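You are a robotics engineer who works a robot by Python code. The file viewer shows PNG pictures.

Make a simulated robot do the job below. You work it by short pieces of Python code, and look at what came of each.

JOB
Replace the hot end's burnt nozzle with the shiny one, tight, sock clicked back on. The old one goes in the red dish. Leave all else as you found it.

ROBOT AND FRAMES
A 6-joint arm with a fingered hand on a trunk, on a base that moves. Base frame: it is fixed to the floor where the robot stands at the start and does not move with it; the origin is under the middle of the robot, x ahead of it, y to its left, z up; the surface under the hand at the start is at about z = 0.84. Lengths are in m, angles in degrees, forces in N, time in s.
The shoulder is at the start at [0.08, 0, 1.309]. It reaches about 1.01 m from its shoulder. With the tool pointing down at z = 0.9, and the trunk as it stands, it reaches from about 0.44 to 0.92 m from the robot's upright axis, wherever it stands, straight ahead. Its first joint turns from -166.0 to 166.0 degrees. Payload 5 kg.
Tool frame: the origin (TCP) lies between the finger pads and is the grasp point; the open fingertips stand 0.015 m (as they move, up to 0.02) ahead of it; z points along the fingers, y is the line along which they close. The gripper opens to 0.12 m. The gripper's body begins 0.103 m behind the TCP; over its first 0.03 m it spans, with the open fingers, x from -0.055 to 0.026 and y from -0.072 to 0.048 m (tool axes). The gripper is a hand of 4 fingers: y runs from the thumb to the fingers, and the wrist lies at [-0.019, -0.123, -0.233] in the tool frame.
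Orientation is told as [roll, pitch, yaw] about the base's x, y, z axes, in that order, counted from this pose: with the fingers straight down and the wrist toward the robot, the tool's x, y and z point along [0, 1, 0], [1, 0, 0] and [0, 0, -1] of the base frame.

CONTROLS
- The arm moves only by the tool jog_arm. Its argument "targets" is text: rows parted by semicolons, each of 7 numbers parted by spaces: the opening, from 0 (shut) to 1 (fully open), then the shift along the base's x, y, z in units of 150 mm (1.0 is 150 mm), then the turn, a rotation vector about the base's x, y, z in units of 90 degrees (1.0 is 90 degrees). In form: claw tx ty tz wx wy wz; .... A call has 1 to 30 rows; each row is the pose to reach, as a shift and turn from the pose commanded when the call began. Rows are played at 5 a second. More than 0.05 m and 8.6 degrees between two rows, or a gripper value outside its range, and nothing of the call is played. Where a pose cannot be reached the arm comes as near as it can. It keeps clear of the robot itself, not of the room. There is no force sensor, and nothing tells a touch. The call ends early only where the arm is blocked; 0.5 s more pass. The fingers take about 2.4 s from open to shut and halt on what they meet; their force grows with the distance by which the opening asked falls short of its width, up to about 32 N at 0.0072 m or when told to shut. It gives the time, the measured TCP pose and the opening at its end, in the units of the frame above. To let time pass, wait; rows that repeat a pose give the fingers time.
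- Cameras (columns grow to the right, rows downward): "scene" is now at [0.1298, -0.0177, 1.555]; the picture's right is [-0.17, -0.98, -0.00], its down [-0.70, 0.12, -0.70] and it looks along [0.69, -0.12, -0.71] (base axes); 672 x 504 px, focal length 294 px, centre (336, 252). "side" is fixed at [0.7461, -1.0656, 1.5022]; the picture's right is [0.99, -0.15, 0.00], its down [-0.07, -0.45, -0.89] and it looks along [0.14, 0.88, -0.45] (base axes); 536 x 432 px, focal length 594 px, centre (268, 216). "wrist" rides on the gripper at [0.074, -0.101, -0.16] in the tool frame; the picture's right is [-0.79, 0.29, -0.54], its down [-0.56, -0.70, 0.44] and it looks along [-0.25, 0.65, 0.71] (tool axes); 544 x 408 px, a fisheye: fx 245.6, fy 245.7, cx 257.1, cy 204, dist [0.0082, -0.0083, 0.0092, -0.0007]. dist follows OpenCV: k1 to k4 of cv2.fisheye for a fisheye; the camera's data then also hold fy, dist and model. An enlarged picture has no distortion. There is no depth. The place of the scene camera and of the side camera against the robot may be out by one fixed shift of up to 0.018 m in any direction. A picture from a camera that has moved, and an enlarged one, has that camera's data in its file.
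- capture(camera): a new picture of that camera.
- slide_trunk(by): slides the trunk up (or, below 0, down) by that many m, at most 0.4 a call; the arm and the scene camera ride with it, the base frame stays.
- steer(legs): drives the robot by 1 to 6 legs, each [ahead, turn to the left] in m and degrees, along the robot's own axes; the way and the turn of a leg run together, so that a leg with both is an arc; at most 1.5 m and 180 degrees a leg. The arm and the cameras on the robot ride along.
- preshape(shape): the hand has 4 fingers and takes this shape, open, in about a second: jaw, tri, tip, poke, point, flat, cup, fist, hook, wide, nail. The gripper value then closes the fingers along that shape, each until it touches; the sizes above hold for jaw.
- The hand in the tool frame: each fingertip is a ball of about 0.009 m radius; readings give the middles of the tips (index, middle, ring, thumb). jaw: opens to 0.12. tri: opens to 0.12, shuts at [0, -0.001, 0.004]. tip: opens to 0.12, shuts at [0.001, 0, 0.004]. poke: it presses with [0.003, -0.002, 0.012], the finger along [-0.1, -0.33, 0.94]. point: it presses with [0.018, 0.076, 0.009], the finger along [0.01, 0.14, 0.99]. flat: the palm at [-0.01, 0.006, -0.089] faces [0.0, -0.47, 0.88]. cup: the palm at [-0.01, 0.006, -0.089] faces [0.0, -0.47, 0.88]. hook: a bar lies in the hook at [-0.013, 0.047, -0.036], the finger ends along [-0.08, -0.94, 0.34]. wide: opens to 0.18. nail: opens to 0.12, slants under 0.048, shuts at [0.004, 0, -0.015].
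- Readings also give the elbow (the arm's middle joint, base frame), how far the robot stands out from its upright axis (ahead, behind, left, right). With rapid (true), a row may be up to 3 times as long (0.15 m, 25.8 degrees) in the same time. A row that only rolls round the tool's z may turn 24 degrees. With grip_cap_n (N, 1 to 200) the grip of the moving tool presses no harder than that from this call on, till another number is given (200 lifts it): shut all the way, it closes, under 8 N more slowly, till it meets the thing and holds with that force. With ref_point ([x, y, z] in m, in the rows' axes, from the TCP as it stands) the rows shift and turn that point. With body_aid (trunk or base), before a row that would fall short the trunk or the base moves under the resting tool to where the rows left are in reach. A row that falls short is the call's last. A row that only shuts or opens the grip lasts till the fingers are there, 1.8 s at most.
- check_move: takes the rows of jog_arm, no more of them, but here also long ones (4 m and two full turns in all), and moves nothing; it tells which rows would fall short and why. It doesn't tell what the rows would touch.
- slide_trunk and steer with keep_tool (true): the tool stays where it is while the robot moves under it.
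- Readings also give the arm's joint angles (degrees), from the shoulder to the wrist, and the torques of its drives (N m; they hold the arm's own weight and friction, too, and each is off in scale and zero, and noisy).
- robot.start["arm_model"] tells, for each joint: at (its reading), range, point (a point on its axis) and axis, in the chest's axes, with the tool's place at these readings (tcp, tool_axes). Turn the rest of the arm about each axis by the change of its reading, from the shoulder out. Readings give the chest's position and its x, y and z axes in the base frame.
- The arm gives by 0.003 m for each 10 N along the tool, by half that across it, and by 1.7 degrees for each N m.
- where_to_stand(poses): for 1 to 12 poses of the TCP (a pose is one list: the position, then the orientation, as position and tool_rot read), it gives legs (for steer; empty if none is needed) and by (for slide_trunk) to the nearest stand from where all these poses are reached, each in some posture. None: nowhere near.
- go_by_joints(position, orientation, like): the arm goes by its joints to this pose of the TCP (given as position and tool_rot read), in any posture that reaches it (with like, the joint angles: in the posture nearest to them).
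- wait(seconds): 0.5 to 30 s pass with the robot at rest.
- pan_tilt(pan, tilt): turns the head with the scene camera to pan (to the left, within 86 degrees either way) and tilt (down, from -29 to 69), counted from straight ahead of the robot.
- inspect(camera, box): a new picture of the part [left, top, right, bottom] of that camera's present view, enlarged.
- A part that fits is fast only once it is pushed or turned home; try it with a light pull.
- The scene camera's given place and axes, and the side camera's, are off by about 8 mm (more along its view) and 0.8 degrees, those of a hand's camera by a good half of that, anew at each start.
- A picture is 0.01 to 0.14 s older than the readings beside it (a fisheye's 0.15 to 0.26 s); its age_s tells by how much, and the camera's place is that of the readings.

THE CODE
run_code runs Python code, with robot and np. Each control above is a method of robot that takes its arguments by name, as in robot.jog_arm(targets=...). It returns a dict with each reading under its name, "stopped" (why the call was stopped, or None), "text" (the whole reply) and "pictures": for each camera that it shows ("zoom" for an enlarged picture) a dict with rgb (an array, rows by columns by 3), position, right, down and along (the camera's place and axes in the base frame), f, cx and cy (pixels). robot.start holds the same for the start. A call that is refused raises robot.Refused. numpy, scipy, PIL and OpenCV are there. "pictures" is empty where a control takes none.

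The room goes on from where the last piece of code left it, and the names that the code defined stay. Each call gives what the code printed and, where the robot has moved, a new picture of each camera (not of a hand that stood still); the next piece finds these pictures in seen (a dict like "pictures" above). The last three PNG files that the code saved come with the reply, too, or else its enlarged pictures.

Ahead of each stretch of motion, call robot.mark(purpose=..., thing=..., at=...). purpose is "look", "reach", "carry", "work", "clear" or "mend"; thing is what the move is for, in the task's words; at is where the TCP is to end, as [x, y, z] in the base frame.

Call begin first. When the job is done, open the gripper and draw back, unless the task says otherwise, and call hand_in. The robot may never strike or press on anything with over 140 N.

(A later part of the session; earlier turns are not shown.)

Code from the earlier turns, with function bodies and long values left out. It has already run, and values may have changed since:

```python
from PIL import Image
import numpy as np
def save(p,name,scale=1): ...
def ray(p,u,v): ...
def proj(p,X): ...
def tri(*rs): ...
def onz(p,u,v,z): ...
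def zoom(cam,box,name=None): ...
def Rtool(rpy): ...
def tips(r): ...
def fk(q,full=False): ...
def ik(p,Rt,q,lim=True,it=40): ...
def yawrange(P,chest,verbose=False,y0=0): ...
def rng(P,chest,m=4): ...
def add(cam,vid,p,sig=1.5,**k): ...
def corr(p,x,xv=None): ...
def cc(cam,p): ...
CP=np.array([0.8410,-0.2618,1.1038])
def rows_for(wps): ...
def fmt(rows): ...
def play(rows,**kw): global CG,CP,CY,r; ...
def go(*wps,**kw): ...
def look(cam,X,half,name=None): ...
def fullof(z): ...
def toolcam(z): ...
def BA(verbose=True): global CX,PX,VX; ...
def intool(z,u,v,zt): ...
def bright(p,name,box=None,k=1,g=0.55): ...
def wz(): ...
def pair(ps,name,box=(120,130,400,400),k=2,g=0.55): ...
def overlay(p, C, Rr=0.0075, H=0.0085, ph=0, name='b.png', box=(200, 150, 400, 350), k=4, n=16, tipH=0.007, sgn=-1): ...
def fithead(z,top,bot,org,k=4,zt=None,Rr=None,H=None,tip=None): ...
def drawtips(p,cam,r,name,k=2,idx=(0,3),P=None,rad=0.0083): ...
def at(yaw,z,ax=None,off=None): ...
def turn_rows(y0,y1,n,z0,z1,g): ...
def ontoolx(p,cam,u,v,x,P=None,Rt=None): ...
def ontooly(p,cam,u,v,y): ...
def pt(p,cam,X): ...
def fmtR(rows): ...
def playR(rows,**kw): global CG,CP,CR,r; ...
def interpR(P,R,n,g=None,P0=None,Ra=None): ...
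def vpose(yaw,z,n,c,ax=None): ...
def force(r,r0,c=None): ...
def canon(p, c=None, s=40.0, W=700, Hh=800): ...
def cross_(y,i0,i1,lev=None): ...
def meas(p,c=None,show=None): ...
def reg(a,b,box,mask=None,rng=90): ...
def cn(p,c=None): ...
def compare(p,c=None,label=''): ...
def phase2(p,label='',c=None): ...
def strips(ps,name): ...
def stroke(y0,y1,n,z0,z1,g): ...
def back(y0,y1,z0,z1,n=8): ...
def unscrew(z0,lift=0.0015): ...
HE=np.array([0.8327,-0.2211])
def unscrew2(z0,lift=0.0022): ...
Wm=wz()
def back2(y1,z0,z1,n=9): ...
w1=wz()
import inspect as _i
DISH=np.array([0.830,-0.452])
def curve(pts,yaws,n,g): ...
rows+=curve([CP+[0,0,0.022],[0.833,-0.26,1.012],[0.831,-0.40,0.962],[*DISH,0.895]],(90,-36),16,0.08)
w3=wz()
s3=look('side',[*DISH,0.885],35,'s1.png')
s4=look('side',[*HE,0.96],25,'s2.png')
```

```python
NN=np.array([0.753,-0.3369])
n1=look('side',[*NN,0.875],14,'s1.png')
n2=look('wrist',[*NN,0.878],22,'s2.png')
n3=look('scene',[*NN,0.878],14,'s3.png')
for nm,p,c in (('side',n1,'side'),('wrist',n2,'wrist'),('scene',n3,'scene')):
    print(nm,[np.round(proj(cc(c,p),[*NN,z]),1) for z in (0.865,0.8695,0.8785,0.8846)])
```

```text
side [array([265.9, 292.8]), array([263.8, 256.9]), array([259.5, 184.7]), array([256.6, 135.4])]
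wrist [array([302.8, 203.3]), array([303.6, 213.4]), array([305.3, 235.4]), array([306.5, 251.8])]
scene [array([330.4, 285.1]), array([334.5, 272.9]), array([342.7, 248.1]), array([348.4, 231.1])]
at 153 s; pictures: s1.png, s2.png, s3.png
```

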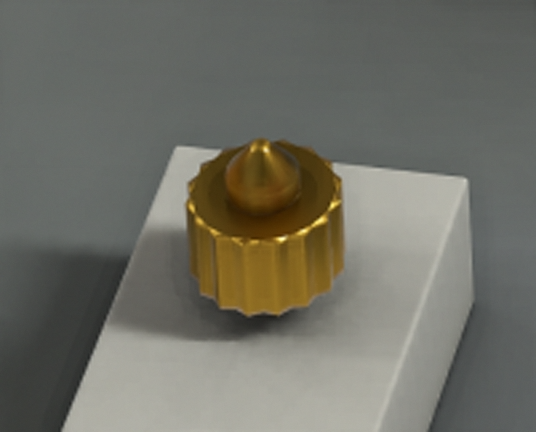

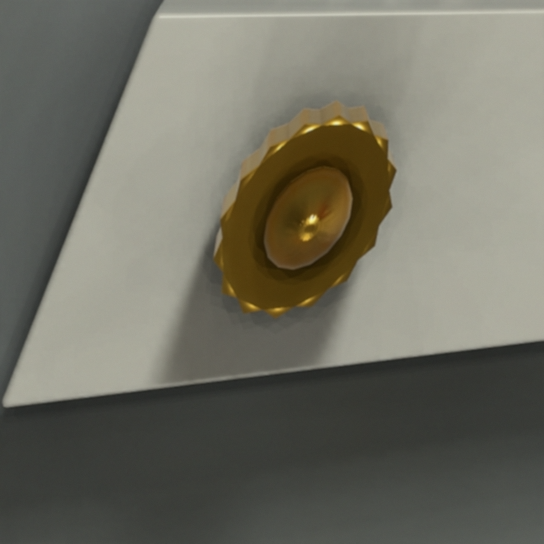

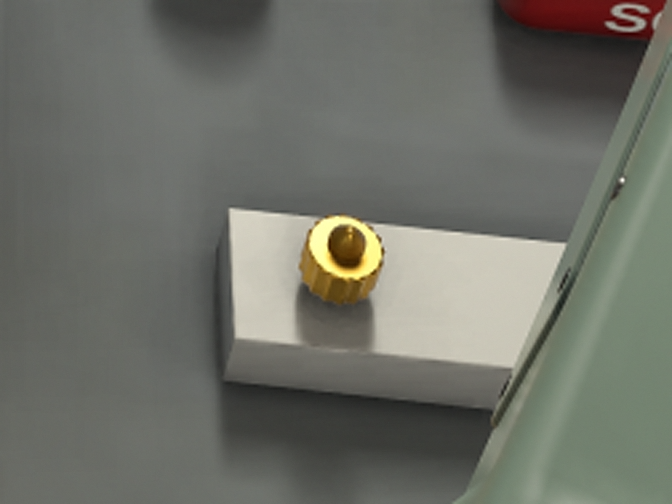

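```python
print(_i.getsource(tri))
for pr in ([(cc('side',n1),262,143),(cc('wrist',n2),309,229)],[(cc('side',n1),262,143),(cc('scene',n3),349,229)],[(cc('side',n1),262,143),(cc('scene',n3),349,229),(cc('wrist',n2),309,229)]):
    try: print(tri(pr))
    except Exception as e: print(e); print(tri(*pr))
robot.mark(purpose="carry",thing="burnt nozzle",at=[*DISH,0.881])
play([(0.08,np.array([*DISH,0.889]),-36),(0.08,np.array([*DISH,0.884]),-36),(0.08,np.array([*DISH,0.881]),-36),(0.08,np.array([*DISH,0.8805]),-36),(0.14,np.array([*DISH,0.8805]),-36),(0.2,np.array([*DISH,0.8805]),-36),(0.27,np.array([*DISH,0.8805]),-36)])
s3=look('side',[*DISH,0.87],40,'s1.png')
```

```text
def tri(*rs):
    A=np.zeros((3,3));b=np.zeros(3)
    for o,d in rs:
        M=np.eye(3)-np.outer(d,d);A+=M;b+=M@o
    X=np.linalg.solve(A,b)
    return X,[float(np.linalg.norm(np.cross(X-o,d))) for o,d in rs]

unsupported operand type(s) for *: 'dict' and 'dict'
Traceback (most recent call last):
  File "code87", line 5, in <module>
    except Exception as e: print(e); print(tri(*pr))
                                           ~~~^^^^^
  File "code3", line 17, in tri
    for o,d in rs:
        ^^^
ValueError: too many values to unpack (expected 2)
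at 153 s; pictures: none, as the robot has not moved
```

```python
ra=ray(cc('side',n1),262,143);rb=ray(cc('wrist',n2),309,229);rc=ray(cc('scene',n3),349,229)
print(tri(ra,rb));print(tri(ra,rc));print(tri(ra,rb,rc))
robot.mark(purpose="carry",thing="burnt nozzle",at=[*DISH,0.881])
play([(0.08,np.array([*DISH,0.889]),-36),(0.08,np.array([*DISH,0.884]),-36),(0.08,np.array([*DISH,0.881]),-36),(0.08,np.array([*DISH,0.8805]),-36),(0.14,np.array([*DISH,0.8805]),-36),(0.2,np.array([*DISH,0.8805]),-36),(0.27,np.array([*DISH,0.8805]),-36)])
s3=look('side',[*DISH,0.87],40,'s1.png')
```

```text
(array([ 0.754 , -0.337 ,  0.8835]), [0.0004946565264390086, 0.0004946565264387108])
(array([ 0.7536, -0.3374,  0.8841]), [0.00011528675781444223, 0.0001152867578145057])
(array([ 0.7539, -0.3372,  0.8838]), [0.00047184289049660076, 0.0005933079200576186, 0.0002715343343458607])
t 155.7 cmd [ 0.83   -0.452   0.8805] -36 0.27 | read [0.8306, -0.4516, 0.8793] [-0.1, 0.2, -35.9] w 0.0319 d [ 0.0006  0.0004 -0.0012]
   tips [[0.0, 0.0262, 0.0055], [-0.0116, -0.0055, -0.0549], [-0.0003, -0.0257, 0.0032]] tq [1.49, 25.86, -0.48, 10.31, 0.25, 1.17, 0.15] q [40.4, 35.6, 0.0, 58.3, 3.2, -57.2, -5.4] chest [0.1775, 0.0001, 1.4378]
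at 156 s; pictures: scene, wrist, side, s1.png
```

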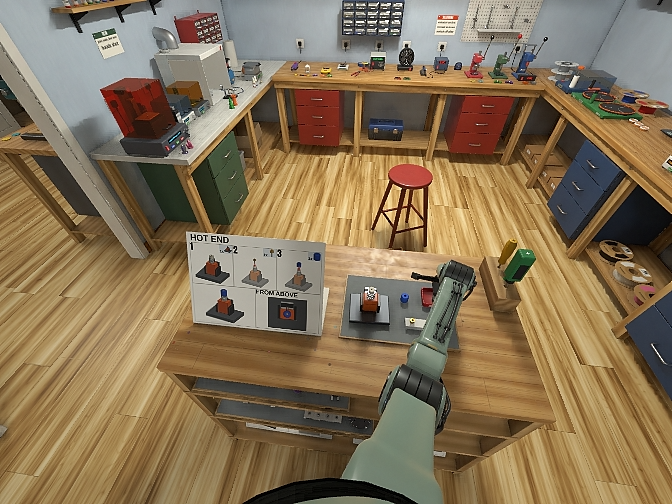

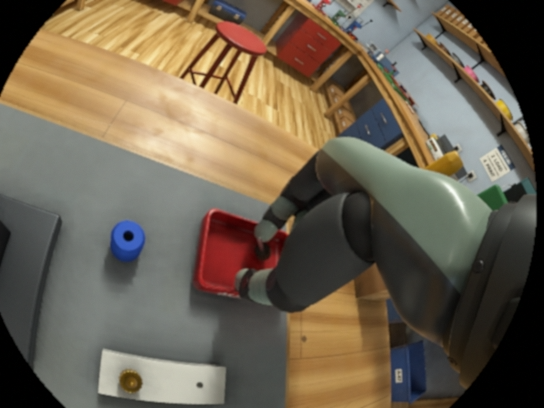

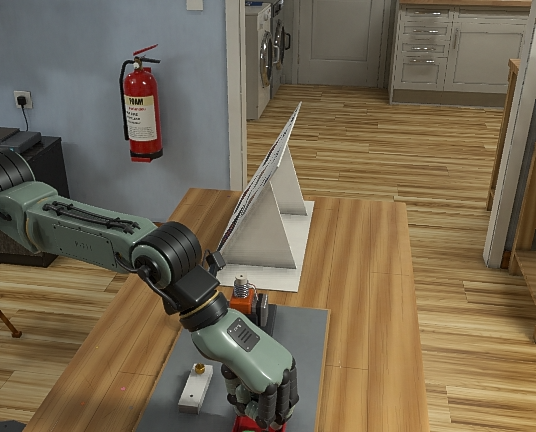

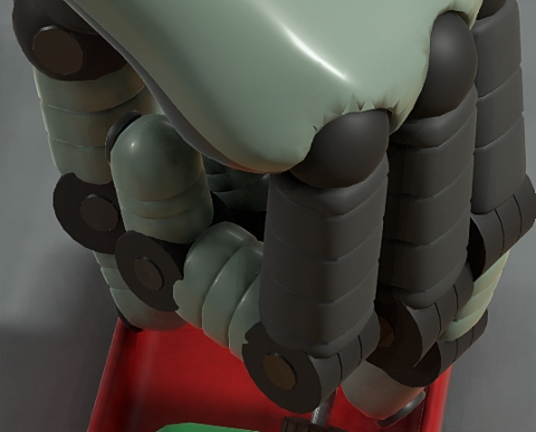

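```python
NN=np.array([0.7538,-0.3372])
T=at(0,0.897,NN)
robot.mark(purpose="reach",thing="shiny nozzle",at=[*NN,0.879])
rows=[(0.27,CP+[0,0,0.008],-36),(0.27,CP+[0,0,0.022],-36)]
rows+=curve([CP+[0,0,0.022],[0.81,-0.425,0.922],[0.765,-0.355,0.915],T],(-36,0),8,0.27)
play(rows)
w4=wz()
s3=look('side',[*NN,0.885],30,'s1.png')
d1=look('side',[*DISH,0.86],40,'s2.png')
Image.fromarray(bright(w4,None,(0,0,544,408),2,0.6)).save('w.png')
```

```text
t 158.3 cmd [ 0.7538 -0.338   0.897 ] 0.0 0.27 | read [0.7545, -0.3376, 0.8949] [0.0, -0.2, 0.0] w 0.0325 d [ 0.0007  0.0004 -0.0021]
   tips [[0.0, 0.0262, 0.0055], [-0.0105, -0.0043, -0.0552], [-0.0003, -0.0257, 0.0032]] tq [0.08, 19.69, -0.45, 10.37, 1.14, 0.75, 0.07] q [43.6, 20.8, 0.0, 85.4, 25.1, -78.7, -42.5] chest [0.1775, 0.0001, 1.4378]
at 158 s; pictures: scene, wrist, side, s1.png, s2.png, w.png
```

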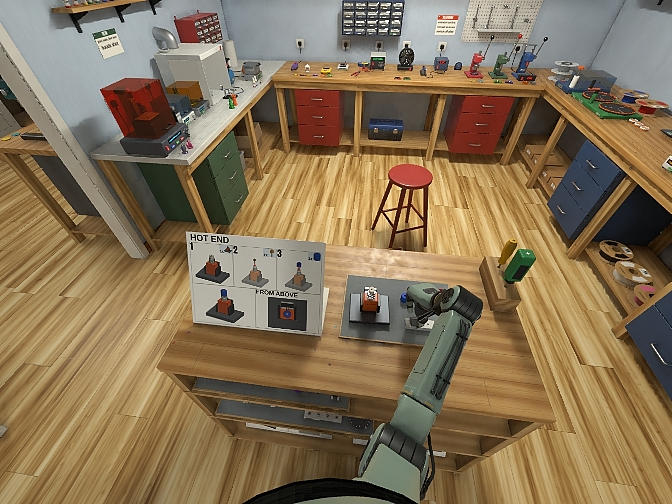

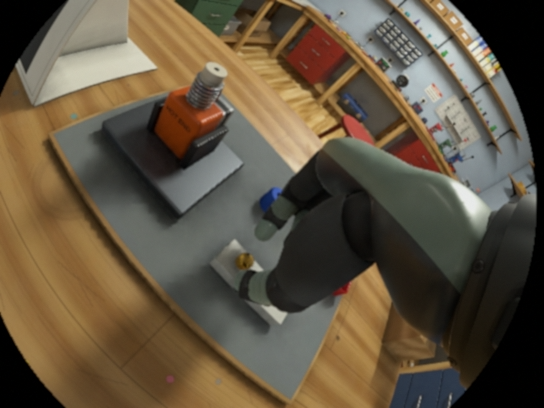

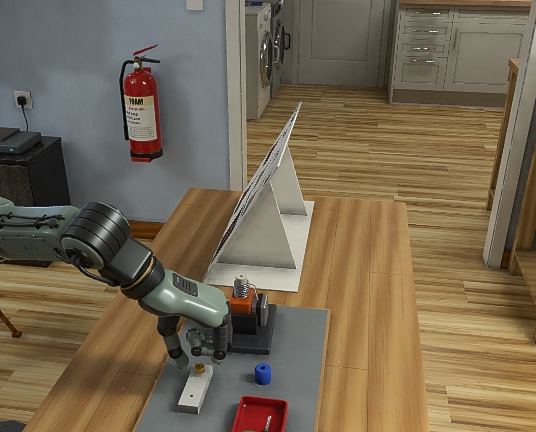

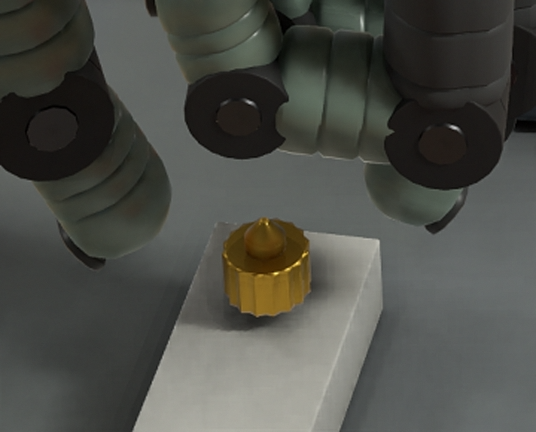

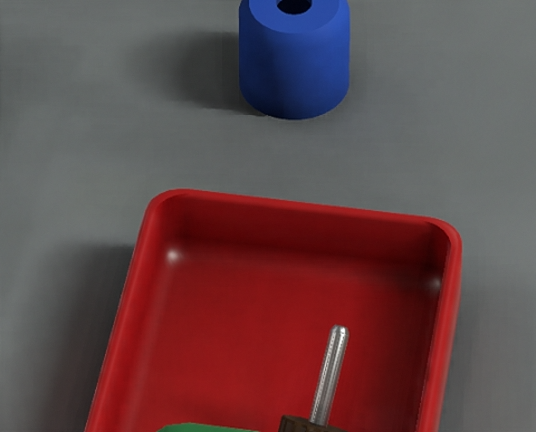

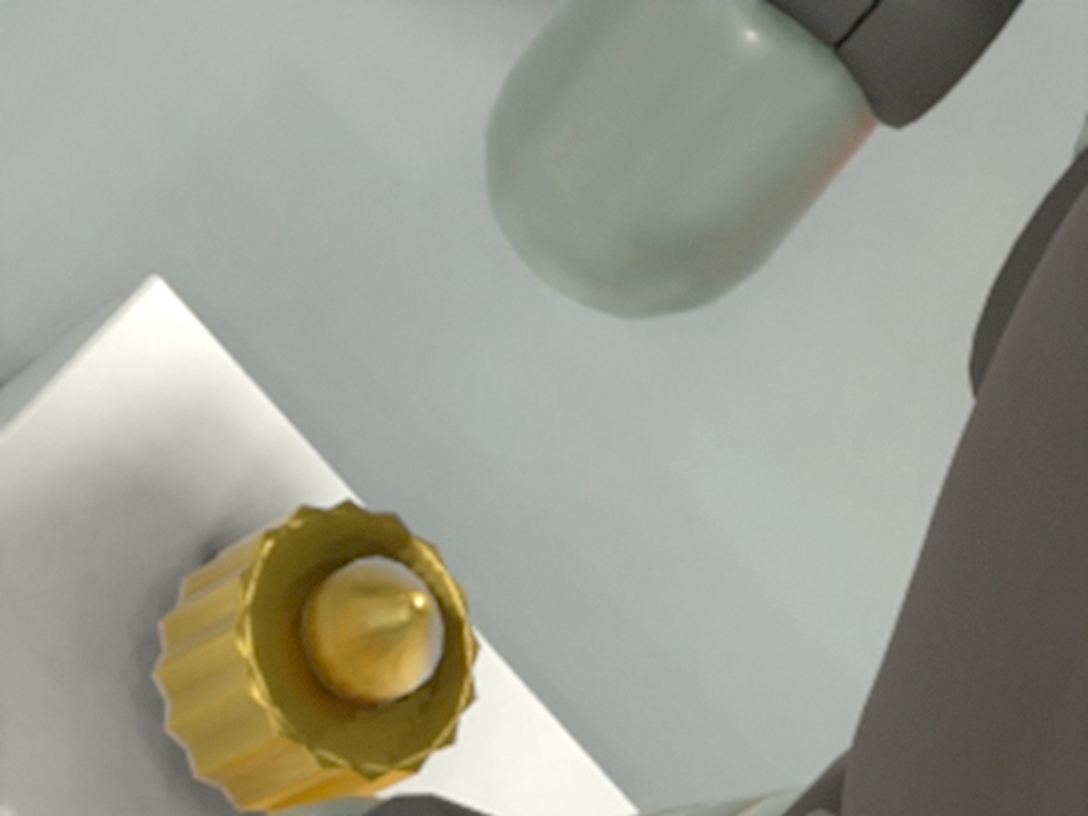

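```python
for zt in (0.011,0.012,0.013,0.014): print(zt,intool(w4,209,300,zt))
print('old in grip', [intool(w1,346/2+120,222/2+130,zt) for zt in (-0.005,-0.006)])
print('old prev', [intool(Wm,457/2+60,237/2+130,zt) for zt in (-0.004,-0.005,-0.006)])
print(tri(ray(cc('side',s3),265,220),ray(cc('wrist',w4),209,300)))
```

```text
0.011 [ 0.0018 -0.0021  0.011 ]
0.012 [ 0.0014 -0.0015  0.012 ]
0.013 [ 0.0009 -0.0009  0.013 ]
0.014 [ 0.0005 -0.0003  0.014 ]
old in grip [array([ 0.0023, -0.0009, -0.005 ]), array([ 0.0027, -0.0016, -0.006 ])]
old prev [array([ 0.002 , -0.0013, -0.004 ]), array([ 0.0025, -0.0019, -0.005 ]), array([ 0.0029, -0.0026, -0.006 ])]
(array([ 0.7537, -0.3371,  0.8838]), [0.00016718755332373122, 0.0001671875533235724])
at 158 s; pictures: none, as the robot has not moved
```

```python
T=np.array([0.7535,-0.3379,0.8803])
robot.mark(purpose="reach",thing="shiny nozzle",at=list(T))
play([(0.25,T+[0,0,0.010],0),(0.22,T+[0,0,0.003],0),(0.2,T,0),(0.08,T,0),(0.08,T,0)],grip_cap_n=10)
w5=wz()
s3=look('side',[*NN,0.878],25,'s1.png')
pair([w1,w5],'pair.png',box=(60,130,360,400),k=2)
```

```text
t 160.6 cmd [ 0.7535 -0.3379  0.8803] 0 0.08 | read [0.7545, -0.3366, 0.8809] [0.0, -0.2, -0.1] w 0.0114 d [0.001  0.0013 0.0006]
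   tips [[0.0021, 0.0158, 0.0044], [-0.0113, -0.0034, -0.0649], [-0.0004, -0.0144, 0.0033]] tq [0.02, 18.8, -0.35, 9.86, 0.93, 0.51, 0.04] q [43.6, 20.4, 0.0, 83.3, 25.3, -76.3, -43.5] chest [0.1776, -0.0001, 1.4378]
at 161 s; pictures: scene, wrist, side, s1.png, pair.png
```

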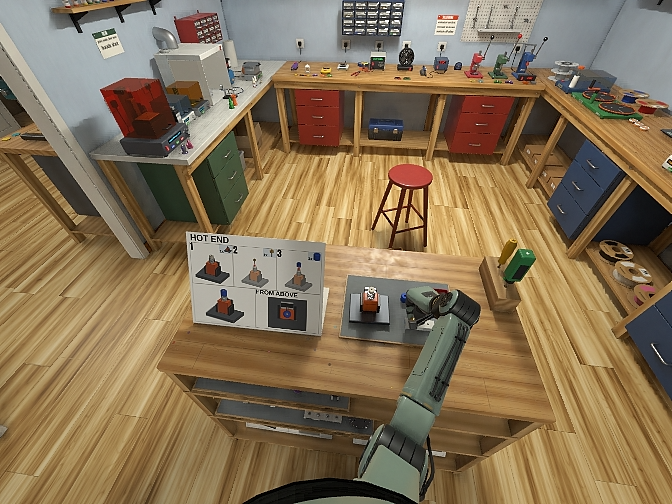

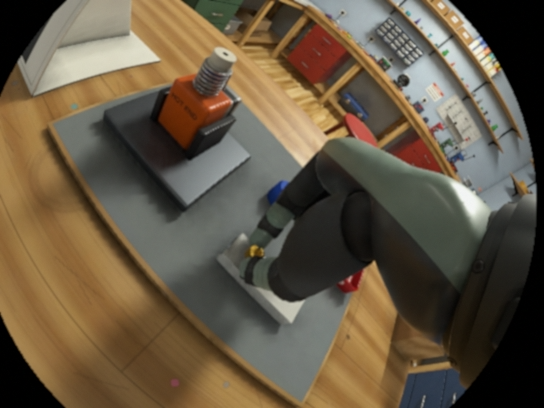

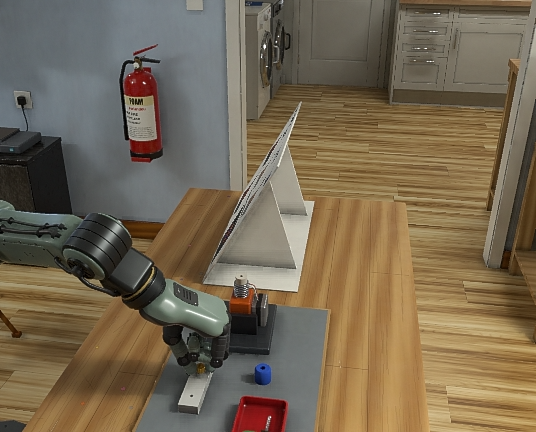

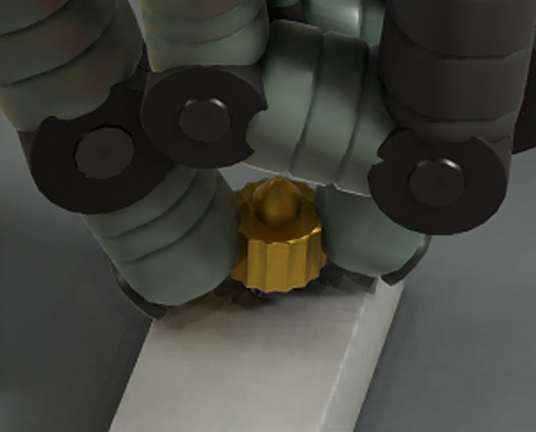

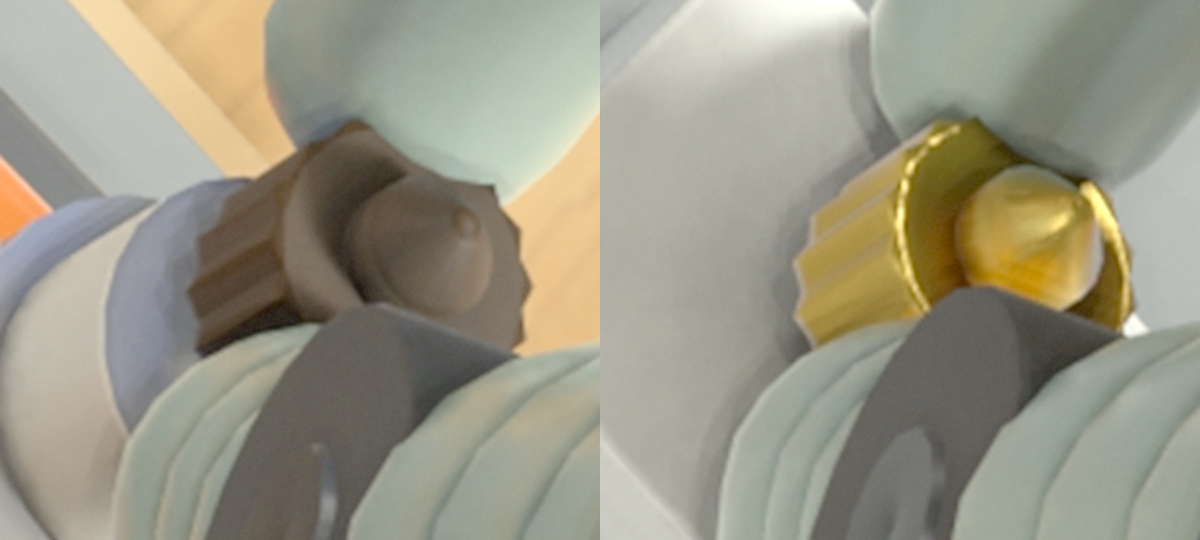

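```python
T=at(90,0.9975)
robot.mark(purpose="carry",thing="shiny nozzle",at=list(T))
P0=CP.copy()
rows=[(0.08,P0+[0,0,0.004],0),(0.08,P0+[0,0,0.012],0),(0.08,P0+[0,0,0.022],0),(0.08,P0+[0,0,0.036],0)]
rows+=curve([P0+[0,0,0.036],[0.762,-0.325,0.97],[0.80,-0.27,1.012],[0.828,-0.229,1.010],T],(0,90),13,0.08)
play(rows)
w6=wz()
h1=look('side',[*HE,0.967],14,'s1.png')
h2=look('scene',[*HE,0.967],12,'s2.png')
w7=look('wrist',[*HE,0.972],24)
Image.fromarray(bright(w7,None,(0,0,544,544),2,0.7)).save('w.png')
```

```text
t 164.5 cmd [ 0.8335 -0.2211  0.9975] 90.0 0.08 | read [0.835, -0.2215, 0.9979] [0.1, -0.2, 90.2] w 0.0098 d [ 0.0015 -0.0004  0.0004]
   tips [[0.0027, 0.014, 0.0056], [-0.0112, -0.0036, -0.0674], [0.0007, -0.0163, 0.0044]] tq [1.14, 27.6, -0.72, 8.93, 1.12, -0.61, 0.16] q [29.9, 53.0, 0.0, 44.4, 34.7, -113.9, -110.4] chest [0.1774, 0.0002, 1.4378]
at 164 s; pictures: scene, wrist, side, s1.png, s2.png, w.png
```

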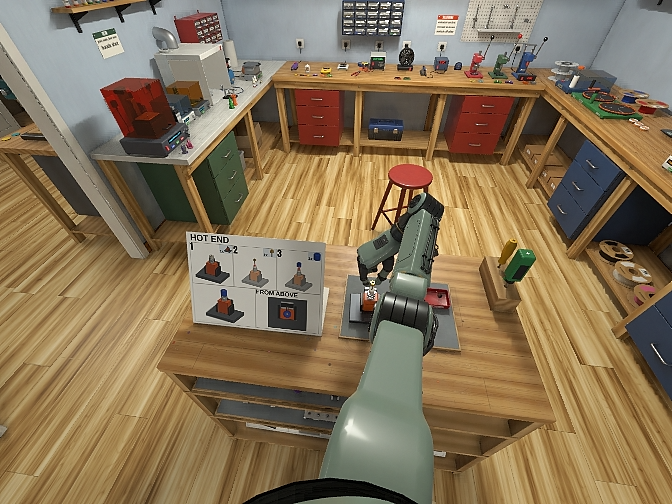

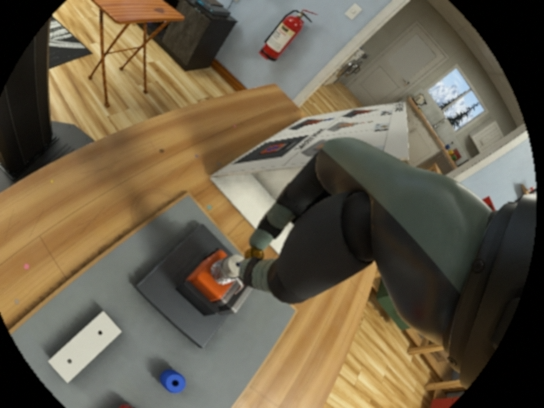

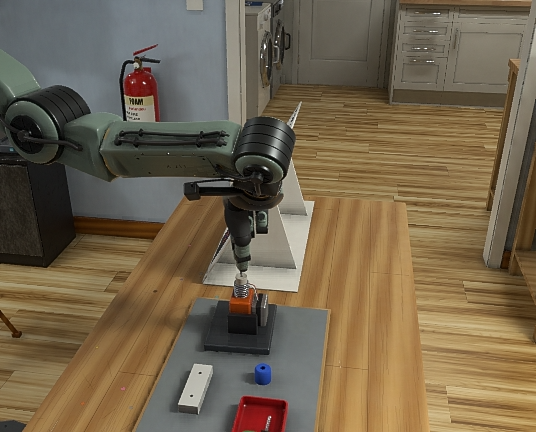

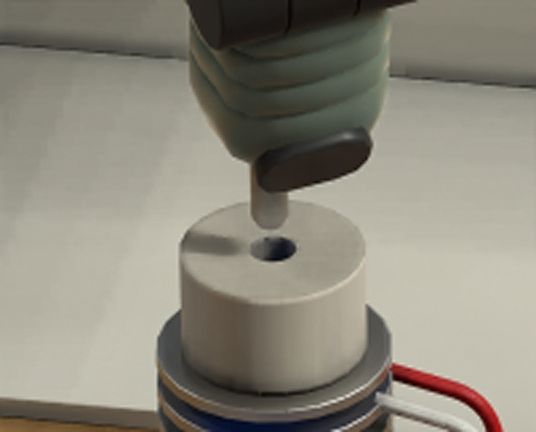

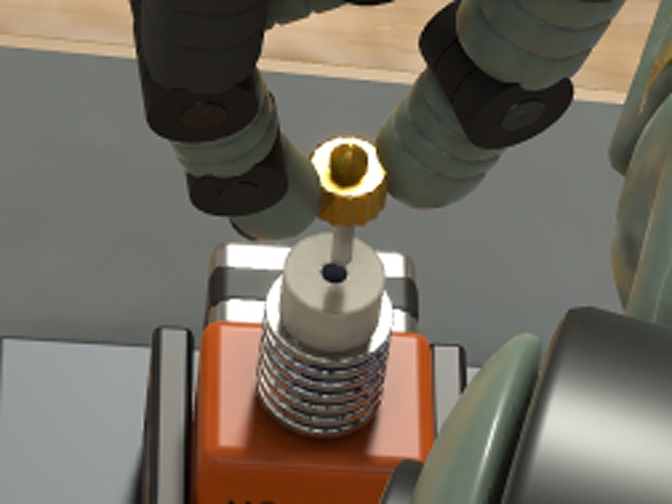

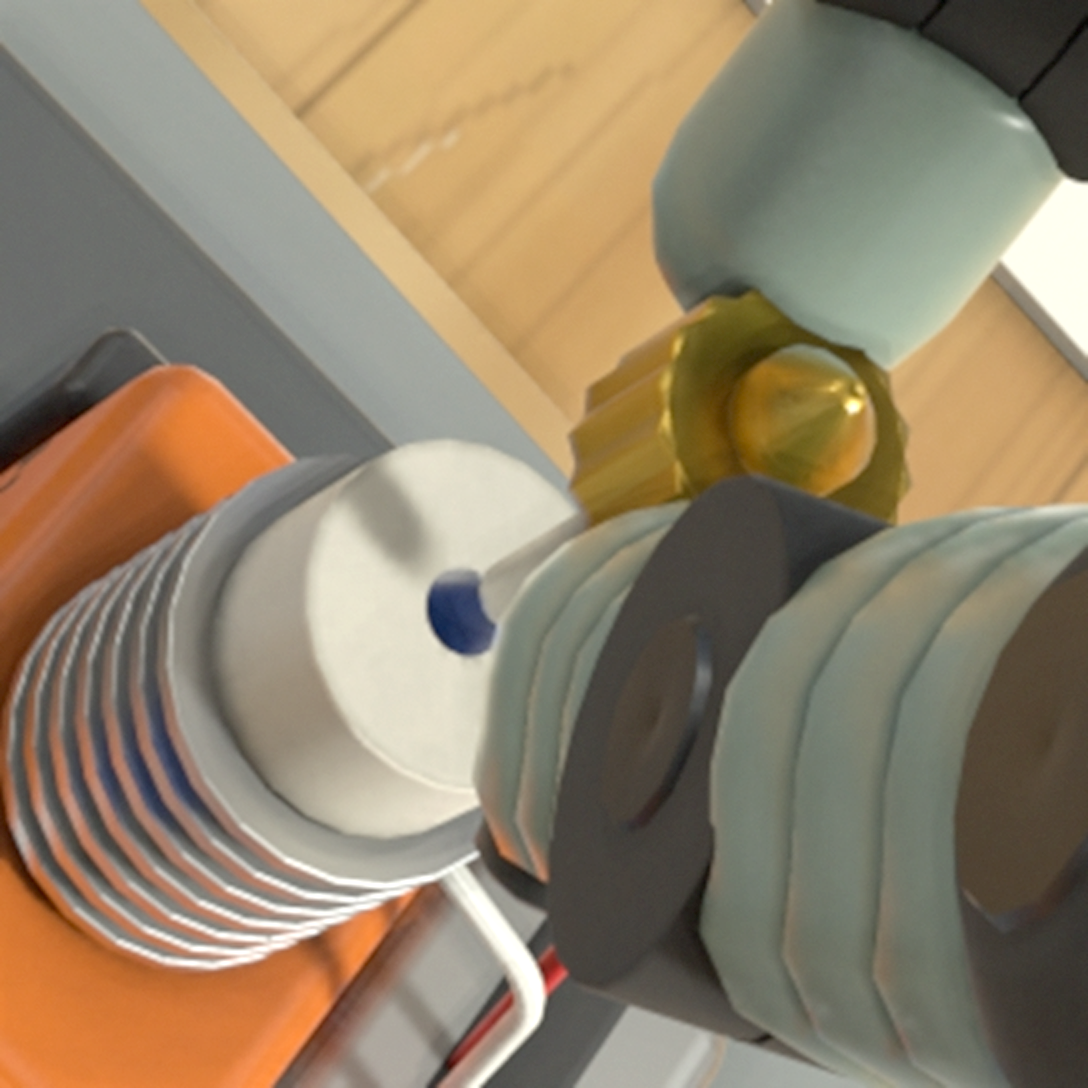

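```python
def rel(obs,X0):
    A=[];b=[]
    for c,du,dv in obs:
        u0=np.array(proj(c,X0));J=np.array([(np.array(proj(c,X0+e*1e-3))-u0) for e in np.eye(3)]).T
        A.append(J);b+=[du,dv]
    A=np.vstack(A);d=np.linalg.lstsq(A,np.array(b),rcond=None)[0]
    return d,A@d-b
X0=np.array([*HE,0.963])
oS=(cc('side',h1),269.5-272.5,220-248.5);oC=(cc('scene',h2),341-334.5,258-273);oW=(cc('wrist',w7),(503-462)/2,(598-611)/2)
print(rel([oS,oC,oW],X0));print(rel([oS,oC],X0));print(rel([oS,oW],X0))
# cone tip
oC2=(cc('scene',h2),348-334.5,150-273);oW2=(cc('wrist',w7),(852-462)/2,(398-611)/2)
print(tri(ray(cc('scene',h2),349,150),ray(cc('wrist',w7),852/2,398/2)),tri(ray(cc('scene',h2),334.5,273),ray(cc('wrist',w7),462/2,611/2)))
h2b=zoom('scene',[364,280,378,295],'s2.png')
```

```text
(array([-0.0296, -0.6323,  4.2865]), array([ 2.8008, -2.9757, -1.4125,  0.8008, -4.3118,  0.8384]))
(array([-0.2831, -0.9914,  4.2471]), array([ 0.7864, -0.6464,  0.7405,  1.6871]))
(array([ 0.0643, -0.2392,  3.9048]), array([ 3.3242, -1.9509, -4.0392, -0.8201]))
(array([ 0.8341, -0.2207,  0.9985]), [0.0008871671515216475, 0.0008871671515216193]) (array([ 0.834 , -0.2214,  0.9603]), [0.0001283676272379339, 0.0001283676272377623])
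at 164 s; pictures: s2.png
```

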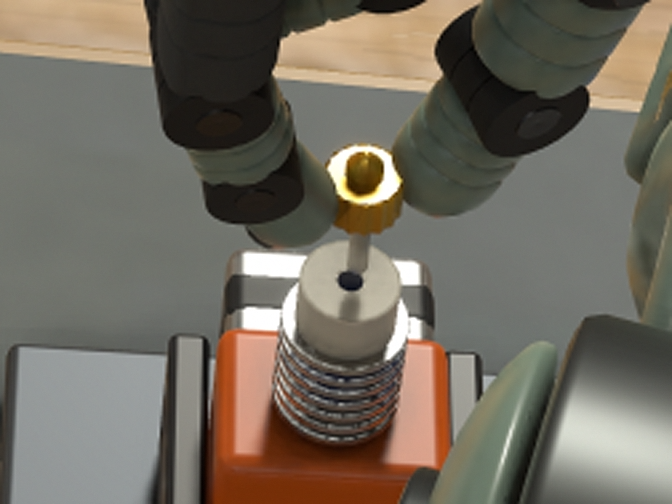

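```python
T=CP+[0.0002,0.0006,0]
robot.mark(purpose="carry",thing="shiny nozzle",at=[T[0],T[1],0.978])
play([(0.08,T+[0,0,-0.002],90),(0.08,T+[0,0,-0.0045],90),(0.08,T+[0,0,-0.007],90),(0.08,T+[0,0,-0.009],90)])
h3=look('side',[*HE,0.967],14,'s1.png')
h4=look('scene',[*HE,0.967],12,'s2.png')
w8=look('wrist',[*HE,0.972],24)
Image.fromarray(bright(w8,None,(0,0,544,544),2,0.7)).save('w.png')
```

```text
t 165.8 cmd [ 0.8337 -0.2205  0.9885] 90 0.08 | read [0.8344, -0.2213, 0.9917] [0.1, 0.0, 89.9] w 0.0115 d [ 0.0007 -0.0008  0.0032]
   tips [[0.0028, 0.0142, 0.0046], [-0.011, -0.0036, -0.0682], [0.0, -0.015, 0.0025]] tq [0.75, 24.64, -0.54, 7.18, 0.55, -0.02, 0.14] q [29.9, 53.1, 0.0, 43.3, 34.5, -112.8, -110.9] chest [0.1756, 0.0002, 1.4386]
at 166 s; pictures: scene, wrist, side, s1.png, s2.png, w.png
```

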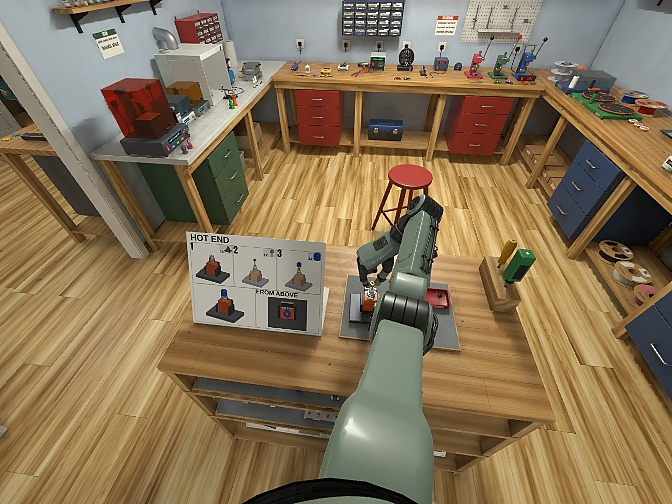

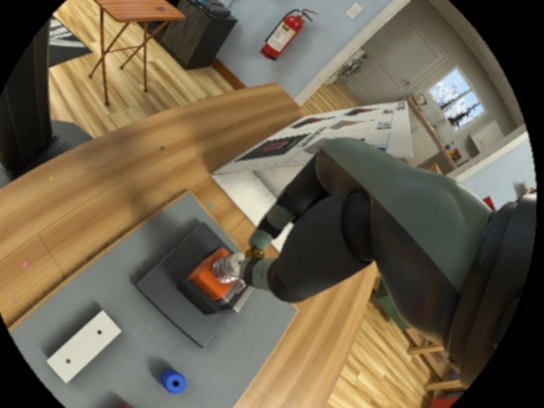

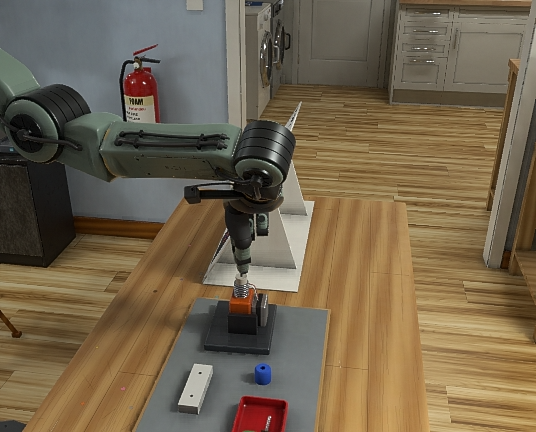

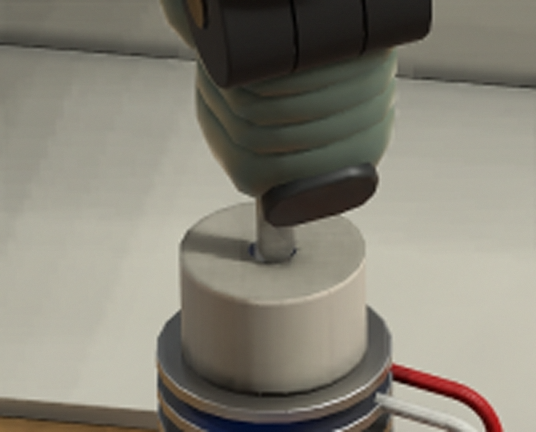

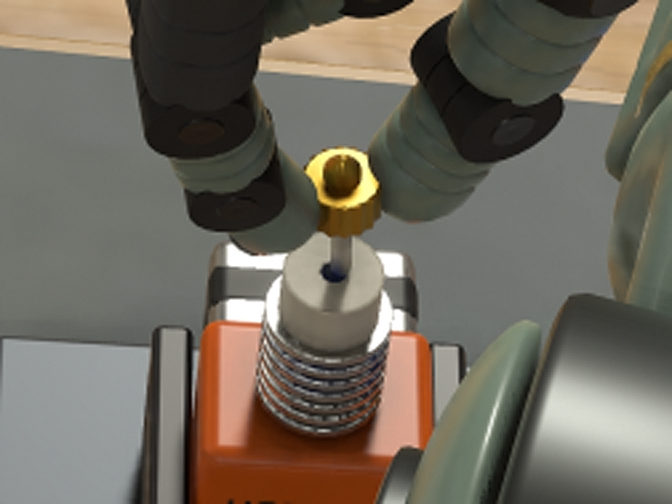

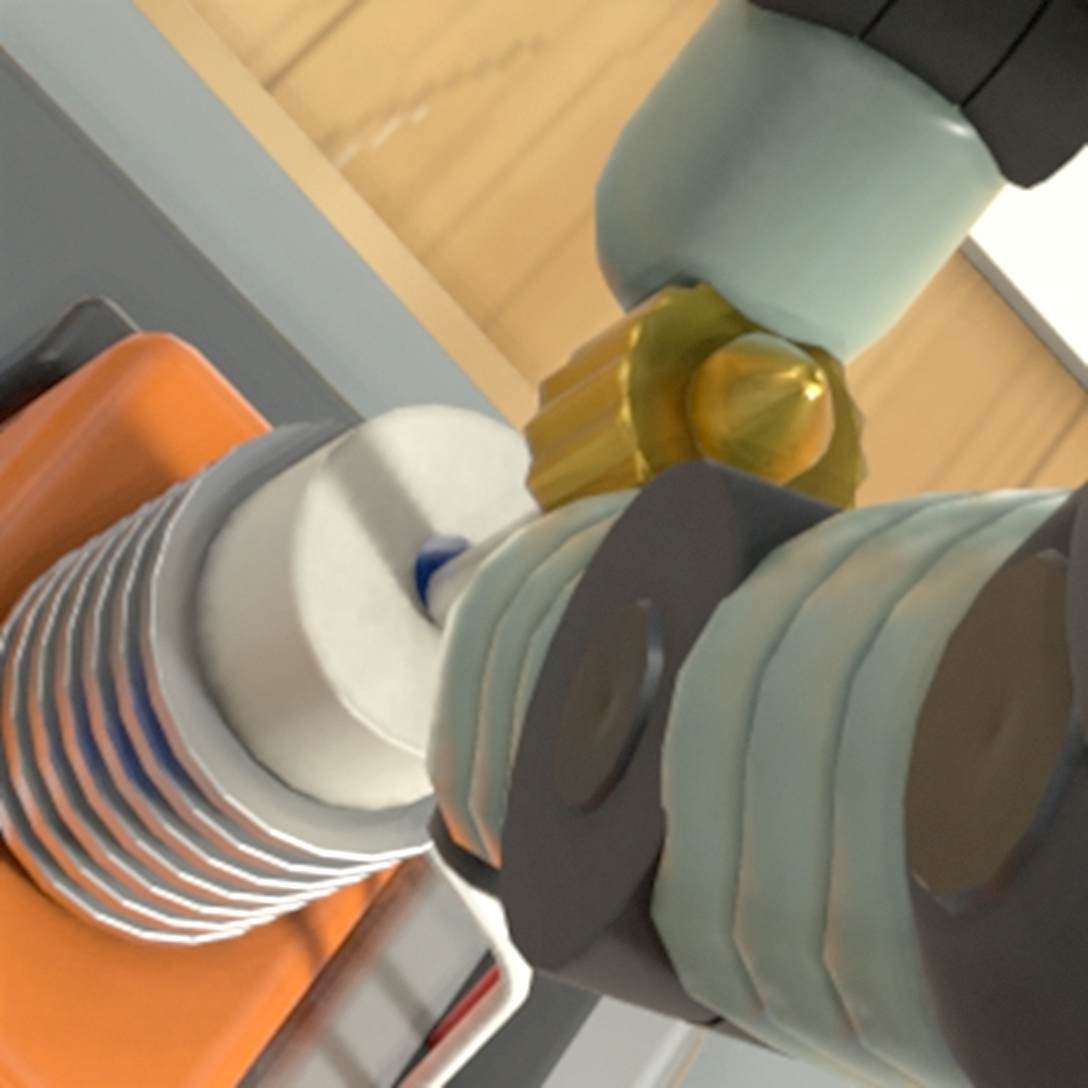

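```python
T=np.array([0.8333,-0.2193,0.9935])
robot.mark(purpose="mend",thing="shiny nozzle",at=[T[0],T[1],0.989])
play([(0.08,np.array([0.8335,-0.2199,0.9925]),90),(0.08,T+[0,0,0.0003],90),(0.08,T+[0,0,-0.001],90),(0.08,T+[0,0,-0.003],90),(0.08,T+[0,0,-0.005],90)])
h3=look('side',[*HE,0.967],14,'s1.png')
h4=look('scene',[*HE,0.967],12,'s2.png')
w8=look('wrist',[*HE,0.972],24)
Image.fromarray(bright(w8,None,(0,0,544,544),2,0.7)).save('w.png')
```

```text
t 167.3 cmd [ 0.8333 -0.2193  0.9885] 90 0.08 | read [0.8334, -0.2194, 0.9886] [0.2, -0.1, 90.0] w 0.0113 d [ 0.0001 -0.0001  0.0001]
   tips [[0.0019, 0.0133, 0.0053], [-0.011, -0.0036, -0.0682], [0.0, -0.015, 0.0025]] tq [0.94, 28.7, -0.57, 9.7, 1.26, -0.67, 0.22] q [29.8, 52.5, 0.0, 44.0, 34.5, -112.9, -110.7] chest [0.176, -0.0003, 1.4378]
at 167 s; pictures: scene, wrist, side, s1.png, s2.png, w.png
```

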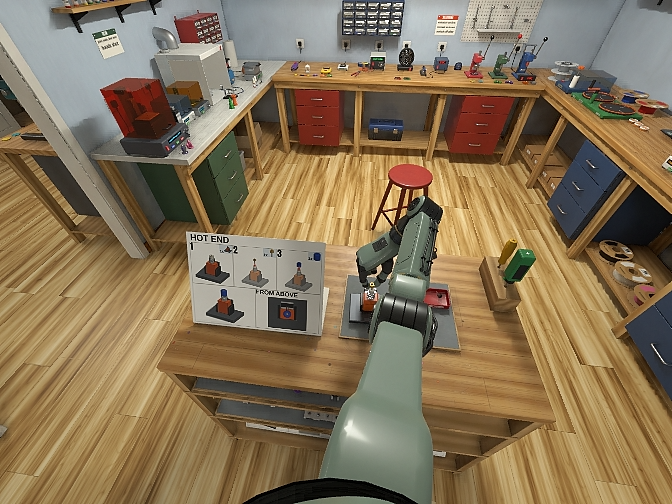

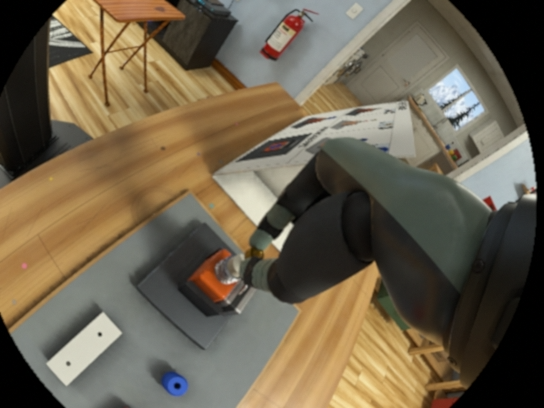

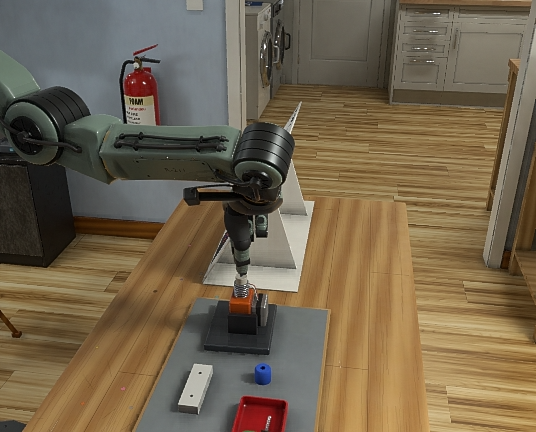

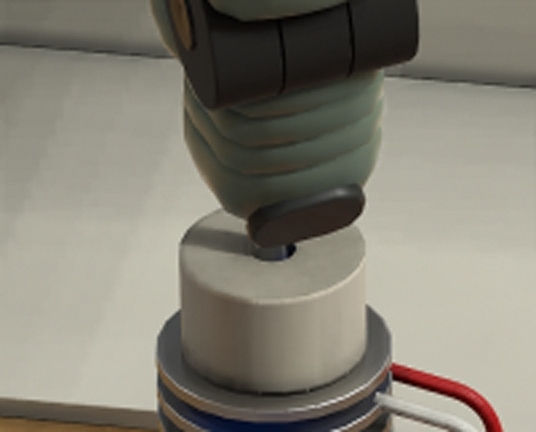

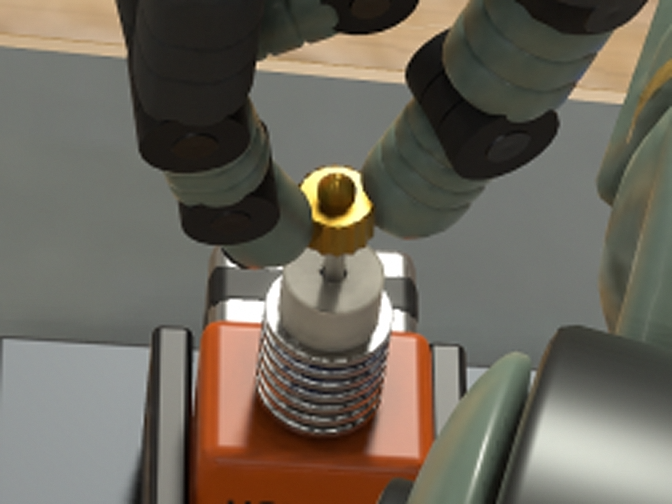

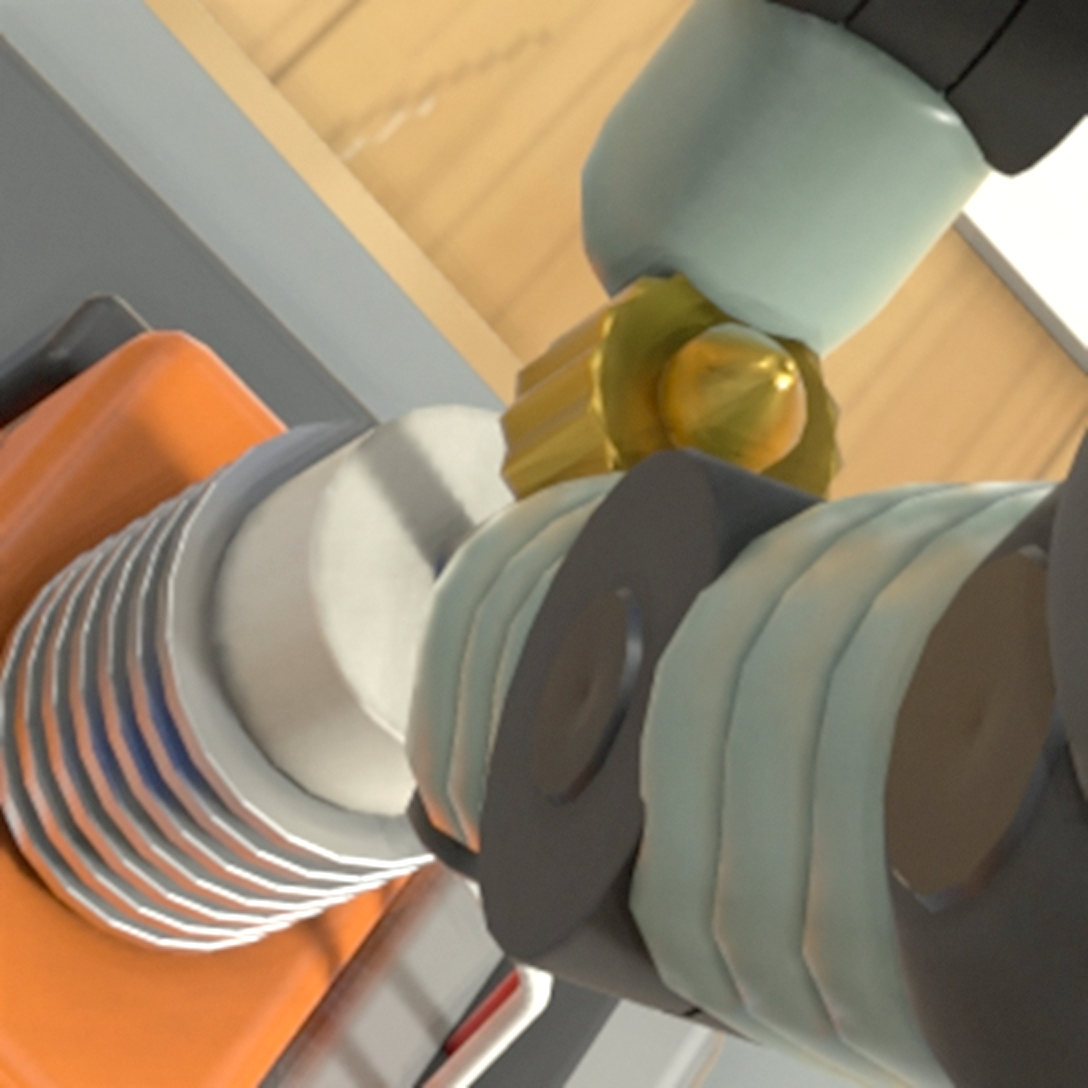

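```python
T=np.array([0.8336,-0.2207,0.978])
robot.mark(purpose="carry",thing="shiny nozzle",at=list(T))
P0=CP.copy()
play([(0.08,P0+(T-P0)*k,90) for k in (0.25,0.55,0.8,1.0)])
h3=look('side',[*HE,0.967],14,'s1.png')
h4=look('scene',[*HE,0.967],12,'s2.png')
w9=wz()
pair([Wm,w9],'pair.png',box=(60,130,360,400),k=2)
```

```text
t 168.6 cmd [ 0.8336 -0.2207  0.978 ] 90 0.08 | read [0.8357, -0.2208, 0.9786] [0.2, -0.1, 90.0] w 0.0127 d [ 0.0021 -0.0001  0.0006]
   tips [[0.0028, 0.0144, 0.0048], [-0.0113, -0.003, -0.0676], [0.0012, -0.0162, 0.0028]] tq [2.24, 28.5, -0.12, 9.5, 1.15, -0.8, 0.17] q [29.9, 53.0, 0.0, 41.2, 34.0, -111.1, -112.1] chest [0.1761, -0.0002, 1.4378]
at 169 s; pictures: scene, wrist, side, s1.png, s2.png, pair.png
```

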